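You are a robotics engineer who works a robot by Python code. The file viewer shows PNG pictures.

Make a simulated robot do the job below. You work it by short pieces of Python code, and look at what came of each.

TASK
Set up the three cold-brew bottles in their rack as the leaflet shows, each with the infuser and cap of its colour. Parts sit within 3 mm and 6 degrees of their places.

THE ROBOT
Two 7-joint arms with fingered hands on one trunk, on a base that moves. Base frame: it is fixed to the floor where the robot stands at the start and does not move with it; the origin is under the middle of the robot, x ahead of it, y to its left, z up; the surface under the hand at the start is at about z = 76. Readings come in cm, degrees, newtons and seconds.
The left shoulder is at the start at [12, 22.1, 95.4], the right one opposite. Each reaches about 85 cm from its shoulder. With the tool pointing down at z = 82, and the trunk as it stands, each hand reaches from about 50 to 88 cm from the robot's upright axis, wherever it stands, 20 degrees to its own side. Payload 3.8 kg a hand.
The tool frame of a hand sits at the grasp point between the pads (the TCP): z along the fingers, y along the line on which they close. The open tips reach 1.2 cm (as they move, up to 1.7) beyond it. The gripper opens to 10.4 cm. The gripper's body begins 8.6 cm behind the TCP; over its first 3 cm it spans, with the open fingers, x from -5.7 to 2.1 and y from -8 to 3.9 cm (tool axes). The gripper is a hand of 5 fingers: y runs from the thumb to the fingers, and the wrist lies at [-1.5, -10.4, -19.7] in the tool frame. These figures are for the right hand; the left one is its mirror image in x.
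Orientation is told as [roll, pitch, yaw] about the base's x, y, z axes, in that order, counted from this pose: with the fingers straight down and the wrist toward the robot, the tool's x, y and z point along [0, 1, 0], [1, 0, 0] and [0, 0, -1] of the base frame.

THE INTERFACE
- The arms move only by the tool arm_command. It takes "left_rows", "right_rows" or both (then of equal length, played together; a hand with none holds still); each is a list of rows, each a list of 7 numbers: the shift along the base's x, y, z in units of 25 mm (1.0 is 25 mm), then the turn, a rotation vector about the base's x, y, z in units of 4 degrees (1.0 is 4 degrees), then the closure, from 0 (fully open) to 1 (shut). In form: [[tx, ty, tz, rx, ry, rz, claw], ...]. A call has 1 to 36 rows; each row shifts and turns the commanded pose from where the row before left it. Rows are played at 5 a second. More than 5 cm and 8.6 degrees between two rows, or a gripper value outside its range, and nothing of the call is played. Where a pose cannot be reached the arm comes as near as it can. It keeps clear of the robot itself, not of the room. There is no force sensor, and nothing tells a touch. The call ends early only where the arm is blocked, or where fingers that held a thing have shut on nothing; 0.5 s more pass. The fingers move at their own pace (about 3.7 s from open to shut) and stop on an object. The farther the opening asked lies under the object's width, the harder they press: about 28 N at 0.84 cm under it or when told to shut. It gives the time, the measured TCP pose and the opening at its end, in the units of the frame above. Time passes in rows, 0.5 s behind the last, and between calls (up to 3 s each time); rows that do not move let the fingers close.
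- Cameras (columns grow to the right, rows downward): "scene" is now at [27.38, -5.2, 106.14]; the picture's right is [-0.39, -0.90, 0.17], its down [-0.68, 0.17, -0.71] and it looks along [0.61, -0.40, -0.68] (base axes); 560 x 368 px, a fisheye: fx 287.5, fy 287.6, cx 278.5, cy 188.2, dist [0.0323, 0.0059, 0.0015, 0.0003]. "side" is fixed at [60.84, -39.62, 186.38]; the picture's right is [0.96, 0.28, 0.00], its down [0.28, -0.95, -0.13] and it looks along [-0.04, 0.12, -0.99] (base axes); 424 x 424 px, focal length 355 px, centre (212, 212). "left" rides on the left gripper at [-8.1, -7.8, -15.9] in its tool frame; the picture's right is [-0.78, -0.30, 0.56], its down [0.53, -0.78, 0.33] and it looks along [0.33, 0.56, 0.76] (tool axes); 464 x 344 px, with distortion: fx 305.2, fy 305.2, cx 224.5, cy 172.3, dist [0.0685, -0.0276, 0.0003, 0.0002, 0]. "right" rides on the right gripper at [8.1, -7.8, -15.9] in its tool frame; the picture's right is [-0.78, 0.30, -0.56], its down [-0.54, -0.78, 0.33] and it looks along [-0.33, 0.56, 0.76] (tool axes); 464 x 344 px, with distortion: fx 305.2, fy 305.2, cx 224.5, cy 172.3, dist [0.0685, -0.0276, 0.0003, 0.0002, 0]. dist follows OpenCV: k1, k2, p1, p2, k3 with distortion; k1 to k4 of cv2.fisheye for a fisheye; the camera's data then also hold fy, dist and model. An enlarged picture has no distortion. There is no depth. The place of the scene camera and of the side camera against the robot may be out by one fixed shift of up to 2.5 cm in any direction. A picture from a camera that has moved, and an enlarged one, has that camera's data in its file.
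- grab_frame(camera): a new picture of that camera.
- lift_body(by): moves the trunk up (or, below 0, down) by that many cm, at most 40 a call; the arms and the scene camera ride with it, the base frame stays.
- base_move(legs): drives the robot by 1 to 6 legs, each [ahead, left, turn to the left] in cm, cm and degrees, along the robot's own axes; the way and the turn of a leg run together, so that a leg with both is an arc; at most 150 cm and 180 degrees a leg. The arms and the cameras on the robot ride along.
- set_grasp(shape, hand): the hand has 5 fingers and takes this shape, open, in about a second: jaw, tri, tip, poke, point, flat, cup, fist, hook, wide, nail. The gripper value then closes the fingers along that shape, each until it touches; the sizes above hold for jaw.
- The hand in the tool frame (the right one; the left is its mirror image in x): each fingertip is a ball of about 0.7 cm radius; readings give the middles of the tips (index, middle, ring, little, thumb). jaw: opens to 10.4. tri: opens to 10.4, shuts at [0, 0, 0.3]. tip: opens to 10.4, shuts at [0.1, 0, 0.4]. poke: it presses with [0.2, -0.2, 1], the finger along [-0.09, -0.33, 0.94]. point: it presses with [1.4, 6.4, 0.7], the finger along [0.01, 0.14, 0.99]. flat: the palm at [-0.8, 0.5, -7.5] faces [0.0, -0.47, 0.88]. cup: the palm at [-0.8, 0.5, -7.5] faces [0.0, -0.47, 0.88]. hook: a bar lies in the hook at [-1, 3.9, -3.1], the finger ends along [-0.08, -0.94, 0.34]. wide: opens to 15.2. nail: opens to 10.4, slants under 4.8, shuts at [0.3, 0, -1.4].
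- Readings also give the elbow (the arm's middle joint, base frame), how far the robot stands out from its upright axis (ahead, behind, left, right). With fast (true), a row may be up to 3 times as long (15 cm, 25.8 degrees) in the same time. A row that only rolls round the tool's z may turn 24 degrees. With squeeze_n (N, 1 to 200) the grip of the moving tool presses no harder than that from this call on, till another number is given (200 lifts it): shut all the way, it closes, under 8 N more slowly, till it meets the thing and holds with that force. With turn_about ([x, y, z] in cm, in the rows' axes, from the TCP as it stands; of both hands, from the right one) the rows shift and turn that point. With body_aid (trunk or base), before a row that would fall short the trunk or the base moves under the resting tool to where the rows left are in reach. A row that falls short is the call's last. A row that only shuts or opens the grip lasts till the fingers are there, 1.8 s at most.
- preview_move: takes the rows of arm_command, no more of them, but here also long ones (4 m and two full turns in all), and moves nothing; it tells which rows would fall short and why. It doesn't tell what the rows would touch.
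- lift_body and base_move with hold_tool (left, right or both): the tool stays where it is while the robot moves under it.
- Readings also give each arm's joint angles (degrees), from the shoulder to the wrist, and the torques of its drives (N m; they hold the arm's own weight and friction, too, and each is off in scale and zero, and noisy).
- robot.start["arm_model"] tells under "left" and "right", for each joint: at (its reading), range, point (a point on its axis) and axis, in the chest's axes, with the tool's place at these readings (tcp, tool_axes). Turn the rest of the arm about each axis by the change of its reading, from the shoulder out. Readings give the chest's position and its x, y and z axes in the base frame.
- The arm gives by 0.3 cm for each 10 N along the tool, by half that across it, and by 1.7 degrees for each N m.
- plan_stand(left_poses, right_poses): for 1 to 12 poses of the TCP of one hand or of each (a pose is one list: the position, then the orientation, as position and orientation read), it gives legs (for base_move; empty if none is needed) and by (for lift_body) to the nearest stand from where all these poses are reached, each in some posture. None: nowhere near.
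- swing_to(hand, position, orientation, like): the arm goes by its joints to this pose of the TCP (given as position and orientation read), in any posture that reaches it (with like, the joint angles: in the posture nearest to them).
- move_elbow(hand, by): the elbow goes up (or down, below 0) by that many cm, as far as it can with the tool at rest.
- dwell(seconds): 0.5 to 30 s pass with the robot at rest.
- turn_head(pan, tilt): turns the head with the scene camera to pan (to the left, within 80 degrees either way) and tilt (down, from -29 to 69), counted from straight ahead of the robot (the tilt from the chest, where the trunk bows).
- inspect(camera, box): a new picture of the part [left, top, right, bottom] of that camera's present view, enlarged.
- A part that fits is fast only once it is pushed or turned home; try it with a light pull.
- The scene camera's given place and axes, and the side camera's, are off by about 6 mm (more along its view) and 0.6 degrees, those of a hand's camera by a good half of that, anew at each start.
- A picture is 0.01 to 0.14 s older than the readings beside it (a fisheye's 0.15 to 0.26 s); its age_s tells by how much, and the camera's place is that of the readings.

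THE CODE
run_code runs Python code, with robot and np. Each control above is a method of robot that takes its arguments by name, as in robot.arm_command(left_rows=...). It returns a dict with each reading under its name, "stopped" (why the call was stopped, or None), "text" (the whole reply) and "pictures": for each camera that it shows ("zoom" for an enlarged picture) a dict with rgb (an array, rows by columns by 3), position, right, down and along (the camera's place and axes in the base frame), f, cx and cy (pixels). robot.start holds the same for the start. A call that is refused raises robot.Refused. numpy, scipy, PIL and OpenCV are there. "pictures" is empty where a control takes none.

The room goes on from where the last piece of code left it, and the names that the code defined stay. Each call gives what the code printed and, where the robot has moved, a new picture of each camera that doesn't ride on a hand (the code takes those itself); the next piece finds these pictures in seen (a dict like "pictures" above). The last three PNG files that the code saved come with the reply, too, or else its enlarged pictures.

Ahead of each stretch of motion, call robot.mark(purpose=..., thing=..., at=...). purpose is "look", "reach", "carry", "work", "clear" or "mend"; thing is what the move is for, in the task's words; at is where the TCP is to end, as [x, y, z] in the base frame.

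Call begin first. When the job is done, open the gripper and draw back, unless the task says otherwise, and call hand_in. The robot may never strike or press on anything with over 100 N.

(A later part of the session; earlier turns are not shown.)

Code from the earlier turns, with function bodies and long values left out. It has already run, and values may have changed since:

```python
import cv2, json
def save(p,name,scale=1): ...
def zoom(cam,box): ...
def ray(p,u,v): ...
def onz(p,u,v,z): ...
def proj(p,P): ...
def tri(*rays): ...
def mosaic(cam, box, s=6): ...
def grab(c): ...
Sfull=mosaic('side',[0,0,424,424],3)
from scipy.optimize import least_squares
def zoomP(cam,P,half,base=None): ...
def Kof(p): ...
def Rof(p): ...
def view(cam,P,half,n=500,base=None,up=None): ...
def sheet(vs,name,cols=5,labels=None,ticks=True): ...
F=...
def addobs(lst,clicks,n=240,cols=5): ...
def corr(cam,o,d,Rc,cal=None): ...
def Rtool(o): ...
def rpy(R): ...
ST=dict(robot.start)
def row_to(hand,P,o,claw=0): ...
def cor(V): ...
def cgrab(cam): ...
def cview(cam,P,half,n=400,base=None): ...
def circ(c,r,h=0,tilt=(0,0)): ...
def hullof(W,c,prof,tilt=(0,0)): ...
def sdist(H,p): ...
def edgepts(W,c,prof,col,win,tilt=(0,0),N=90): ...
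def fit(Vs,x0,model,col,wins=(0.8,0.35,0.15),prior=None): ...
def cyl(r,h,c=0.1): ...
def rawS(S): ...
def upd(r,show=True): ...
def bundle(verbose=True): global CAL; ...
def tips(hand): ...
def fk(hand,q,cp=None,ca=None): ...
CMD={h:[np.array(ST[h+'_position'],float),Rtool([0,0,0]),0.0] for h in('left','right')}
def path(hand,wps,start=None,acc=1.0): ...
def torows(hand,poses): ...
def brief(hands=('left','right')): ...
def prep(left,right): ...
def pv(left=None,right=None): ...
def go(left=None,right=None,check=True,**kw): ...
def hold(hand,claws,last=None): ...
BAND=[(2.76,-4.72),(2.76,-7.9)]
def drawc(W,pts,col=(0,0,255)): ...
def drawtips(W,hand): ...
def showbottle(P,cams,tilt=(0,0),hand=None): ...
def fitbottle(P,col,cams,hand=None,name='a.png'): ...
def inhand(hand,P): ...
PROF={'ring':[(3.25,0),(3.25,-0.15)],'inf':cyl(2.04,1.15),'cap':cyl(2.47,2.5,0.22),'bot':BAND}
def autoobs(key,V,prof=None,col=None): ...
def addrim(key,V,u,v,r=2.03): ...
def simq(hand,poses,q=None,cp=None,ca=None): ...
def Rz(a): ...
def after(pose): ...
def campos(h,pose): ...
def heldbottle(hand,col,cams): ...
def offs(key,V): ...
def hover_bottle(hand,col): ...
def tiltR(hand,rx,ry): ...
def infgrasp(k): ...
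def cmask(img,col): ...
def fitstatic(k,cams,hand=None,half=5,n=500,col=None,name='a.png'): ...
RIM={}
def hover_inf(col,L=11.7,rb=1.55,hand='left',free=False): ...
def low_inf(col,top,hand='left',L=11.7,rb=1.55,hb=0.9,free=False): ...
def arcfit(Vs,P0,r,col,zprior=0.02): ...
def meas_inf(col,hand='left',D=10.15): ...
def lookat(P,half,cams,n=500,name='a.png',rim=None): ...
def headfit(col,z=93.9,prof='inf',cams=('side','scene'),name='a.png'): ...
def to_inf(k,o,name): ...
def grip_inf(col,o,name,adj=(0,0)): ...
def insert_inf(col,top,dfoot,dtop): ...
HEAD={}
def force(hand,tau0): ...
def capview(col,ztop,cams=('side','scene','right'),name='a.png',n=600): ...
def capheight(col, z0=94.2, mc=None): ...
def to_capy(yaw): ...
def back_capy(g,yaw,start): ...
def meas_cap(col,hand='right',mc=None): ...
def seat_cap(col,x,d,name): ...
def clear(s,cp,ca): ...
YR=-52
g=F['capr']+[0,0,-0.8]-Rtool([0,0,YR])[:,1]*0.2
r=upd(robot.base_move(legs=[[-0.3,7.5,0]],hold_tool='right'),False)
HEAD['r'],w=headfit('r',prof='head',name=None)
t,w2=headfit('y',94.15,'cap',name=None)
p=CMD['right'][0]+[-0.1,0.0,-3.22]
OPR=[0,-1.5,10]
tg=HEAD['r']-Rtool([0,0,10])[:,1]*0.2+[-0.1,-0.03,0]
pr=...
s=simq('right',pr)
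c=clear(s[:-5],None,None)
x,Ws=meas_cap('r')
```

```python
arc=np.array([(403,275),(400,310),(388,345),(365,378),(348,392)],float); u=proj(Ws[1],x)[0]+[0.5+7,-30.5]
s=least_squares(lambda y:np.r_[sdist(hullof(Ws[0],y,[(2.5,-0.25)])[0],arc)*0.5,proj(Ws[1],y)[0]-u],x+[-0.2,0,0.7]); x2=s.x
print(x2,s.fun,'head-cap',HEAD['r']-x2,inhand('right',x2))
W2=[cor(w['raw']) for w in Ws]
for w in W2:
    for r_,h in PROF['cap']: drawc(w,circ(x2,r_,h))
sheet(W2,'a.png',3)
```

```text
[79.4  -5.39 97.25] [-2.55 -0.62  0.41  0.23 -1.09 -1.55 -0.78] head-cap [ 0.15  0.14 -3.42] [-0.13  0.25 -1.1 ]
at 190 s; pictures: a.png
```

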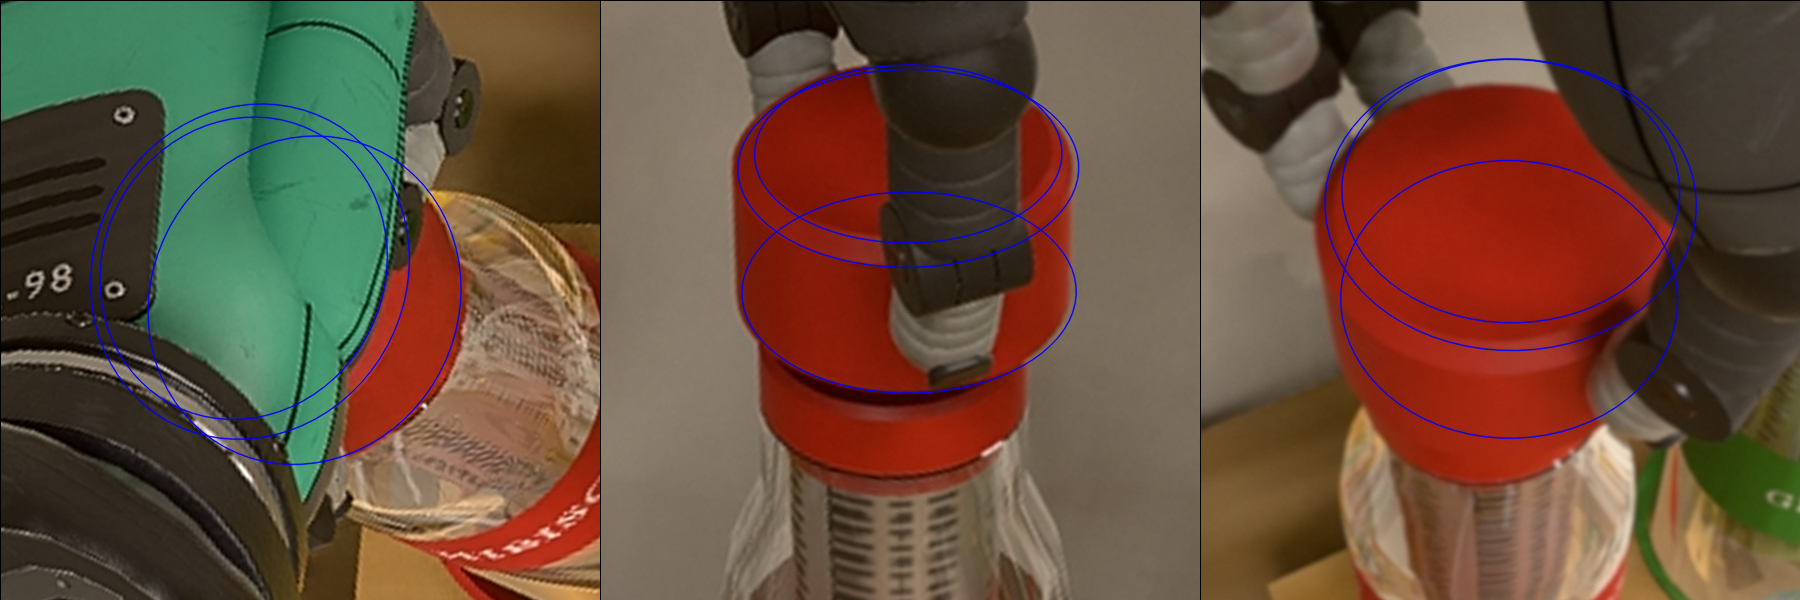

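```python
q,tau0=seat_cap('r',x2,[0.13,0.15],'red cap')
```

```text
7 rows: every row is in reach
NOTE ["right joints allow a turn about the tool's z of: [40.0, -10.0]"]
right pos [79.41, -5.11, 93.21] cmd [79.38 -5.17 93.15] ori [0.3, -2.0, 10.3] cmd [ 0.  -1.5 10. ] gap 4.06 claw 0.7 
  tips [[0.97, 2.93, 0.38], [-0.86, 3.03, 0.3], [-2.55, -0.4, -6.46], [-3.69, -0.5, -7.0], [-0.02, -2.74, 0.33]] 
  q [77.3, 3.9, -87.7, 43.0, -122.0, 45.5, -145.7] tau [16.84, -1.17, 4.58, 1.26, -0.24, -0.5, 0.05] elbow [40.46, -24.58, 118.76]
t 191.8 chest [10.4, -0.48, 126.55] base [12.4, -0.19, -5.6]
force on tool [-0.08 -0.52  3.21]
r cap: sideways -0.11 top 94.29 | bottle: sideways -0.03 up -0.06 | cap over rim 1.75 0.008 0.01
6 rows: every row is in reach
NOTE ["right joints allow a turn about the tool's z of: [30.0, -10.0]"]
right pos [79.43, -5.0, 93.14] cmd [79.38 -5.17 92.  ] ori [0.4, -2.4, 10.4] cmd [ 0.  -1.5 10. ] gap 4.15 claw 0.7 
  tips [[0.92, 2.9, 0.42], [-0.9, 2.88, 0.31], [-2.55, -0.4, -6.46], [-3.69, -0.5, -7.0], [-0.03, -2.82, 0.28]] 
  q [76.9, 3.1, -87.7, 41.5, -121.9, 44.6, -146.3] tau [7.65, -1.6, 0.42, 0.19, 0.17, 0.51, -0.04] elbow [40.63, -24.02, 118.98]
t 193.3 chest [10.09, -0.49, 126.56] base [12.4, -0.2, -5.6]
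force on tool [-2.36 -2.23 18.55]
r cap: sideways -0.16 top 94.14 | bottle: sideways -0.07 up -0.10 | cap over rim 1.64 0.011 0.009
7 rows: every row is in reach
NOTE ["right joints allow a turn about the tool's z of: [40.0, -10.0]"]
right pos [79.49, -5.23, 94.09] cmd [79.38 -5.17 94.2 ] ori [0.2, -1.7, 10.3] cmd [ 0.  -1.5 10. ] gap 4.06 claw 0.7 
  tips [[0.92, 2.9, 0.42], [-0.9, 3.0, 0.28], [-2.55, -0.4, -6.46], [-3.69, -0.5, -7.0], [-0.12, -2.83, 0.25]] 
  q [78.1, 4.3, -87.7, 43.9, -121.5, 46.5, -145.7] tau [20.28, -1.58, 6.44, 1.69, -0.33, -1.11, 0.06] elbow [40.5, -24.75, 119.27]
t 195.3 chest [10.28, -0.4, 126.61] base [12.4, -0.19, -5.6]
force on tool [-0.22 -0.86 -2.14]
r cap: sideways -0.18 top 94.94 | bottle: sideways -0.08 up 0.71 | cap over rim 1.63 0.01 0.008
at 195 s; pictures: scene, side, a.png
```

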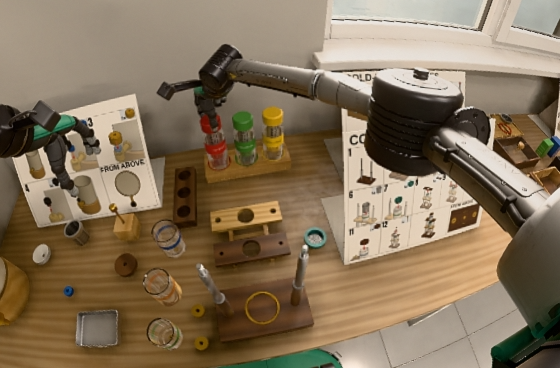

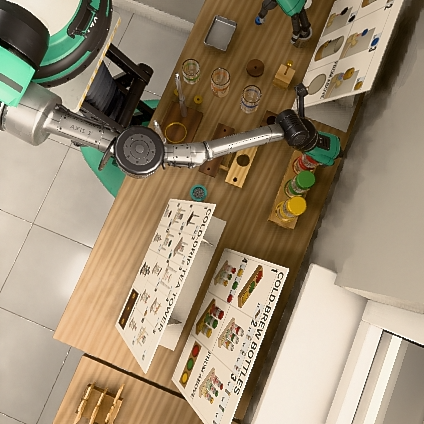

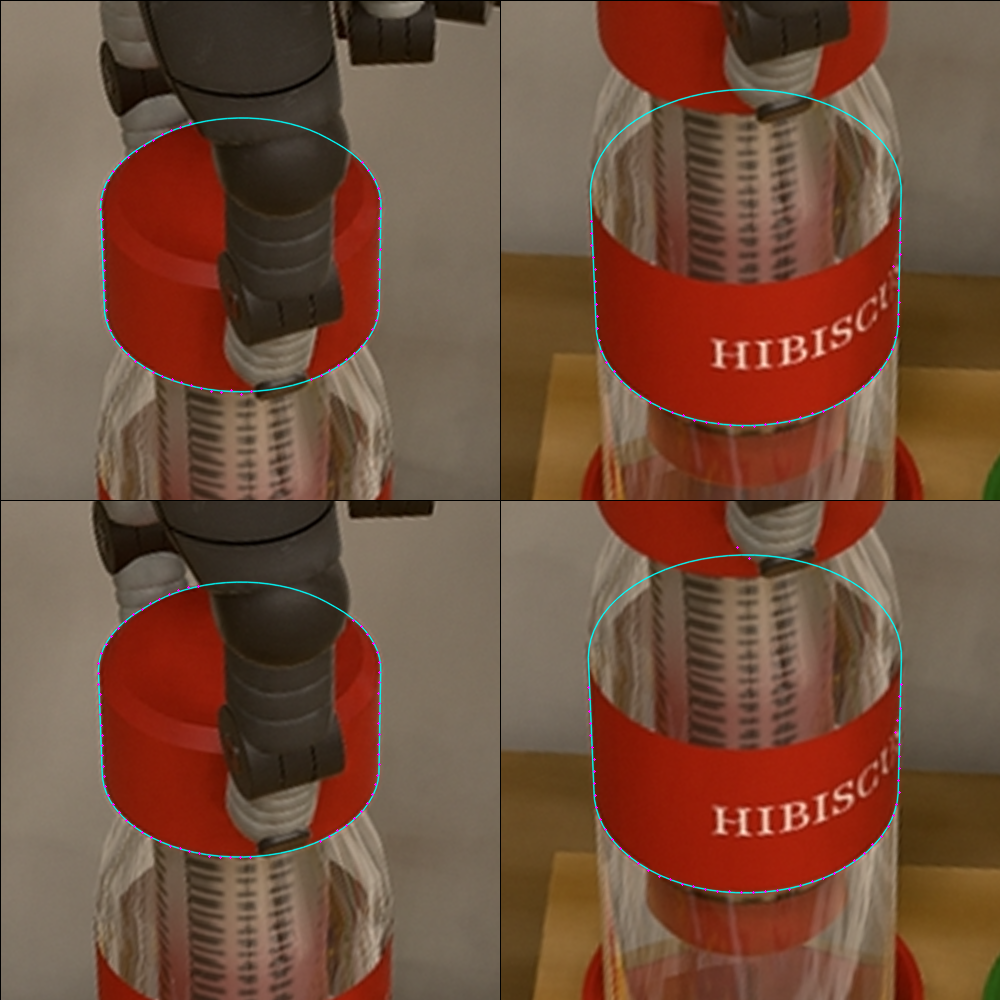

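```python
go(None,path('right',[(q+[0,-0.03,-0.08],None,None,0.4)],acc=0.3)); force('right',tau0)
robot.mark(purpose='clear',thing='red cap',at=[58,-20,113])
p=CMD['right'][0].copy()
pr=hold('right',[0.6,0.52,0.44,0.39])
pr+=path('right',[([p[0]-0.1,p[1],102],None,0.3,2.2,3),([58,-20,113],[0,0,0],0.0,3.2)],pr[-1],acc=0.8)
go(None,pr)
out=[]
for c in 'rgy':
    Vs=[cview(cam,RIM[c]-[0,0,6.5],10,600) for cam in('side','scene')]
    cap,e1,W1=fit(Vs,RIM[c]+[0,0,1.55],lambda x:(x[:3],PROF['cap'],(0,0)),c,wins=(0.5,0.25,0.12))
    bot,e2,W2=fit(Vs,RIM[c],lambda x:(x[:3],BAND,(0,0)),c,wins=(0.4,0.2,0.12),prior=[.02,.02,.02])
    ring,e3,W3=fit(Vs,F['ring'+c],lambda x:(x[:3],PROF['ring'],(0,0)),c,wins=(0.4,0.2,0.12),prior=[.02,.02,.02])
    print(c,'cap-ring',cap-ring,'bottle-ring',bot-ring,'ring moved',ring-F['ring'+c],e1,e2,e3)
    for w in W1:
        drawc(w,circ(bot,2.76,-7.9)); drawc(w,circ(ring,3.25),(255,255,0))
    out+=W1
sheet(out[::2]+out[1::2],'a.png',3)
save(cview('scene',F['ringg']+[0,0,6],15,900),'b.png')
S2=mosaic('side',[0,0,424,424],2)
save(np.hstack([cv2.resize(Sfull['rgb'],(848,848),interpolation=cv2.INTER_AREA),S2['rgb']]),'c.png')
```

```text
4 rows: every row is in reach
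NOTE ["right joints allow a turn about the tool's z of: [40.0, -10.0]"]
right pos [79.47, -5.18, 93.28] cmd [79.38 -5.2  93.07] ori [0.3, -1.9, 10.2] cmd [ 0.  -1.5 10. ] gap 4.12 claw 0.7 
  tips [[0.92, 2.9, 0.42], [-0.9, 3.0, 0.28], [-2.55, -0.4, -6.46], [-3.69, -0.5, -7.0], [-0.12, -2.83, 0.25]] 
  q [77.4, 3.9, -87.9, 42.9, -121.7, 45.4, -145.9] tau [17.67, -0.92, 4.86, 0.69, -0.42, -0.64, 0.05] elbow [40.79, -24.37, 118.9]
t 196.4 chest [10.31, -0.51, 126.52] base [12.4, -0.19, -5.6]
force on tool [-1.16 -0.13  2.54]
20 rows: every row is in reach
NOTE ["right joints allow a turn about the tool's z of: [320.0, -30.0]"]
right pos [58.03, -20.0, 112.96] cmd [ 58. -20. 113.] ori [0.1, -0.2, 0.3] cmd [-0.  0.  0.] gap 9.7 claw 0.0 
  tips [[0.87, 5.79, 0.26], [-0.94, 5.94, 0.4], [-2.51, -0.66, -5.65], [-3.63, -0.79, -6.13], [0.0, -5.91, 0.24]] 
  q [91.0, 57.6, -77.7, 120.9, -116.1, 79.8, -122.0] tau [12.79, -0.38, 8.08, -0.71, -0.54, -0.33, 0.02] elbow [28.17, -47.45, 126.51]
t 201.4 chest [10.33, -0.53, 126.51] base [12.41, -0.19, -5.6]
r cap-ring [ 0.03  0.08 14.09] bottle-ring [ 0.05  0.08 12.44] ring moved [ 0.01 -0.01  0.01] 0.012 0.012 0.009
g cap-ring [-0.08 -0.09 14.11] bottle-ring [-0.12 -0.09 12.51] ring moved [-0.01 -0.02  0.01] 0.011 0.016 0.008
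y cap-ring [ 0.01  0.   14.1 ] bottle-ring [ 0.02 -0.01 12.46] ring moved [-0.01 -0.01  0.03] 0.012 0.016 0.019
at 218 s; pictures: scene, side, a.png, b.png, c.png
```

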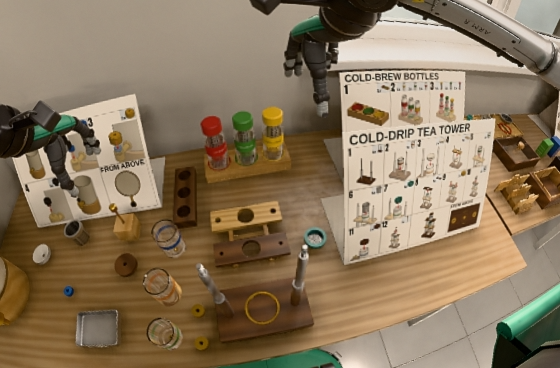

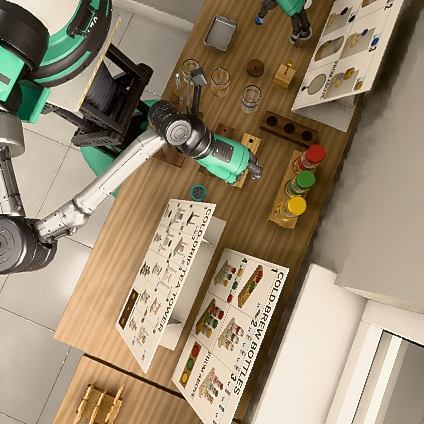

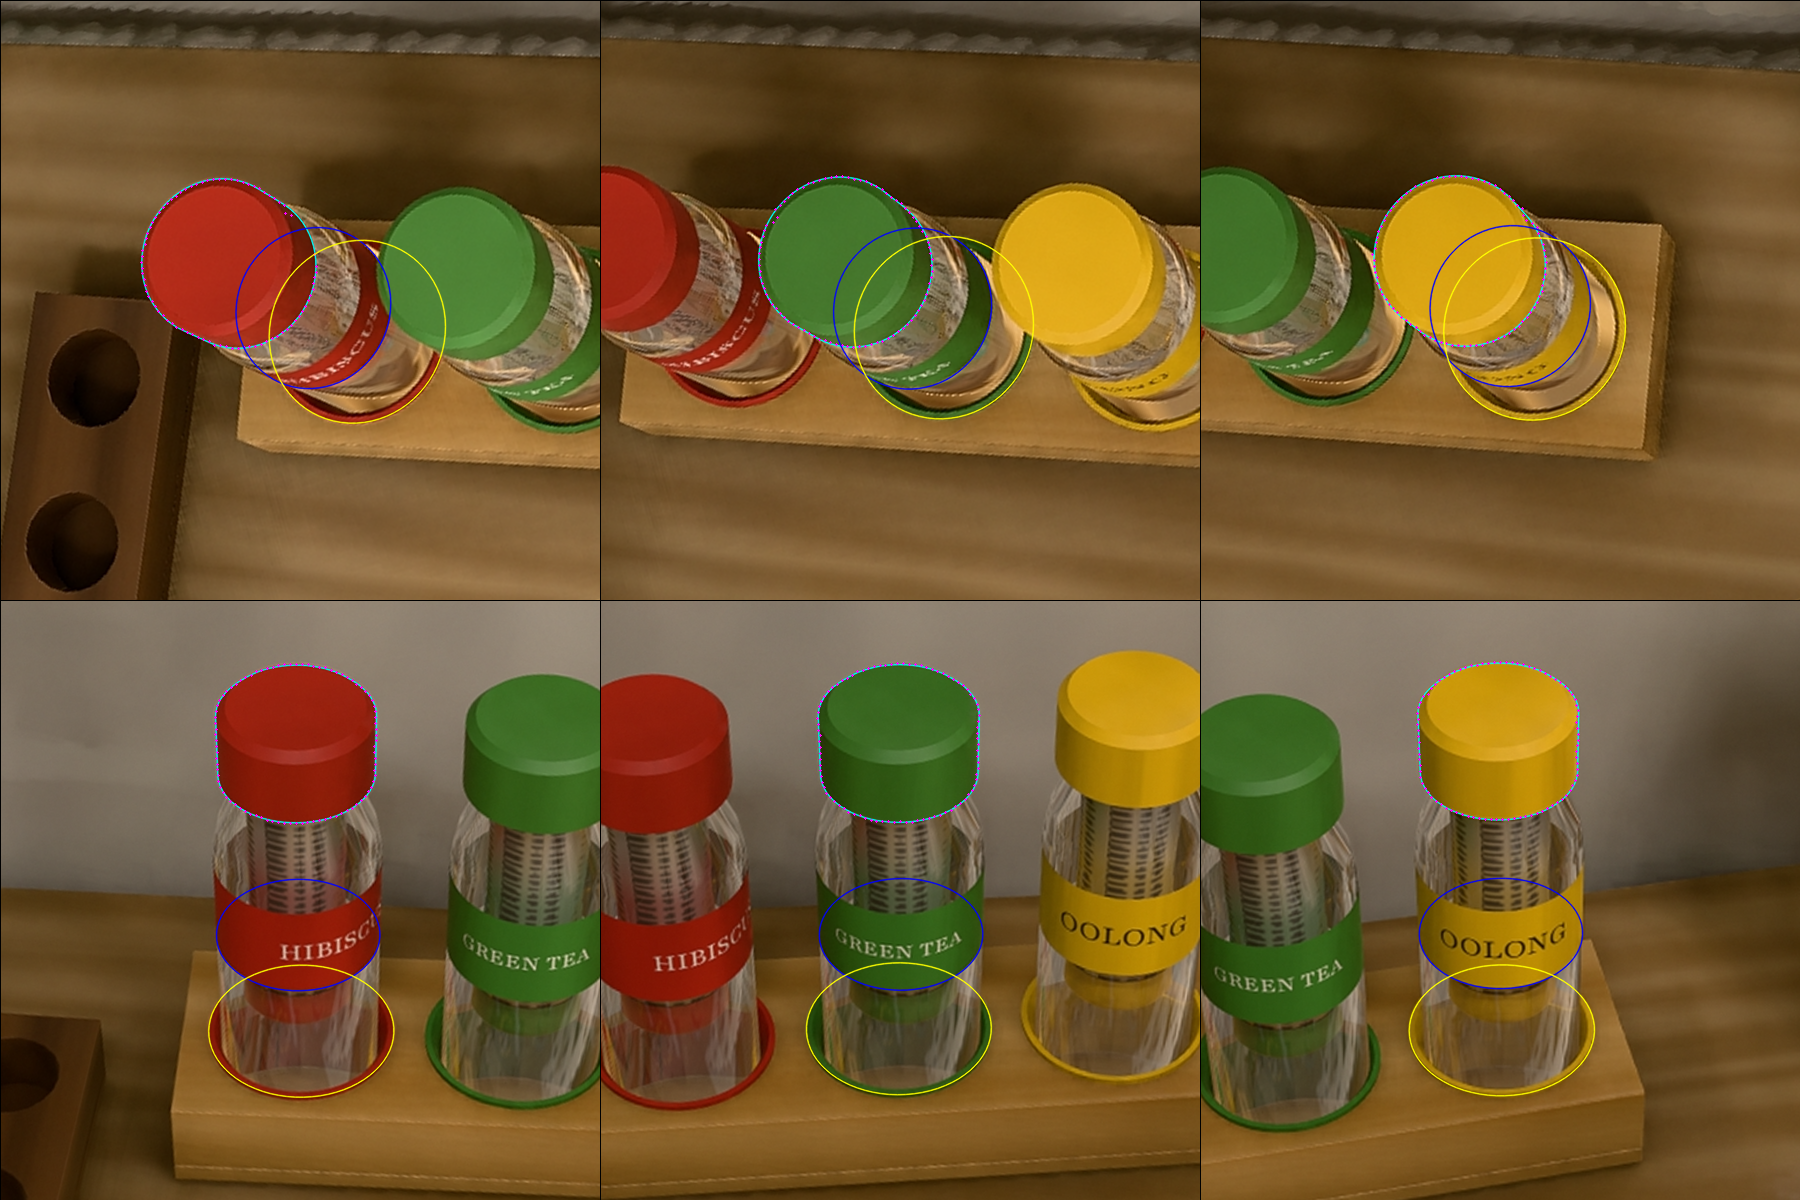

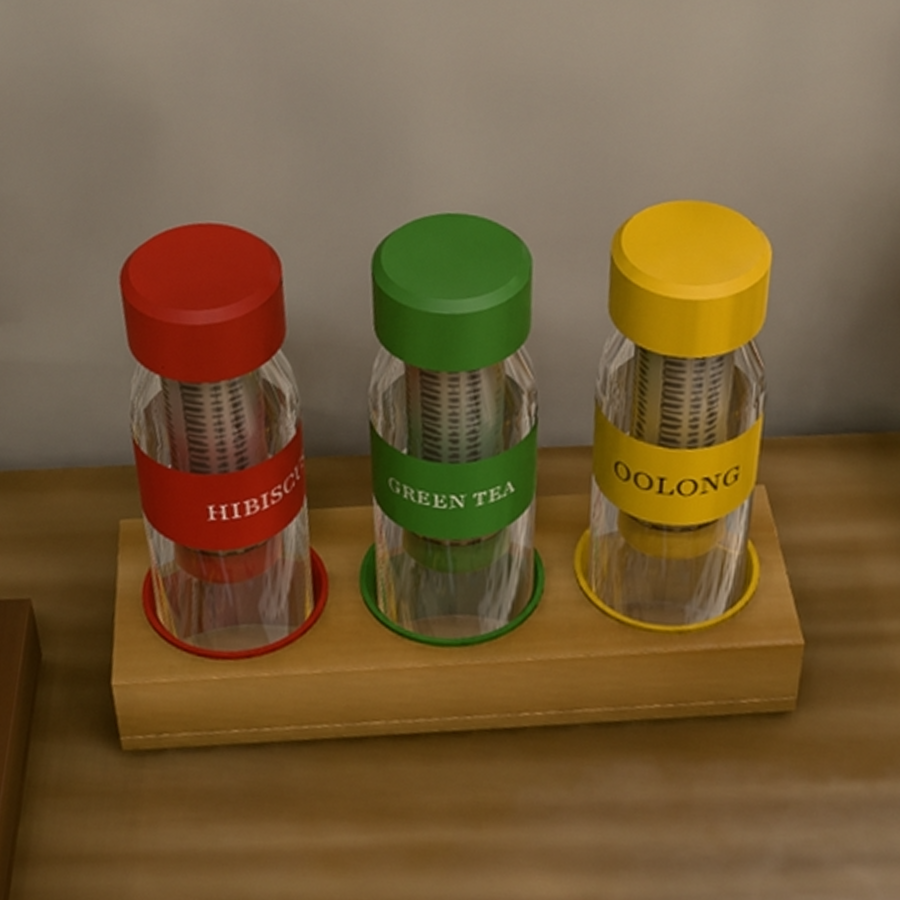

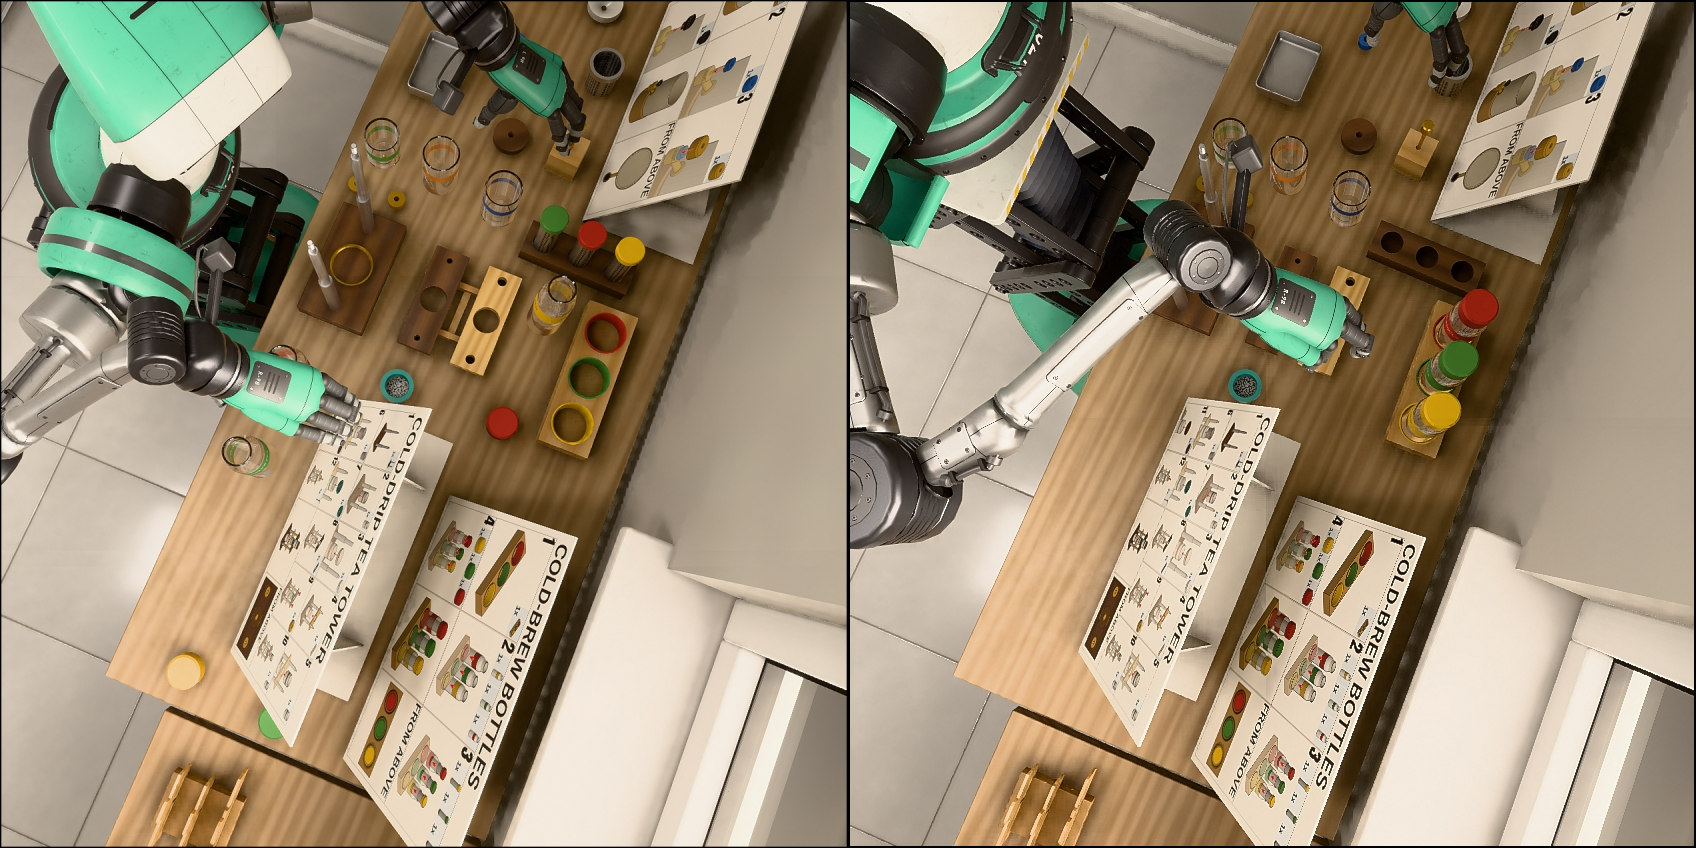

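Request:
hand_in()

```text
Handed in.
```

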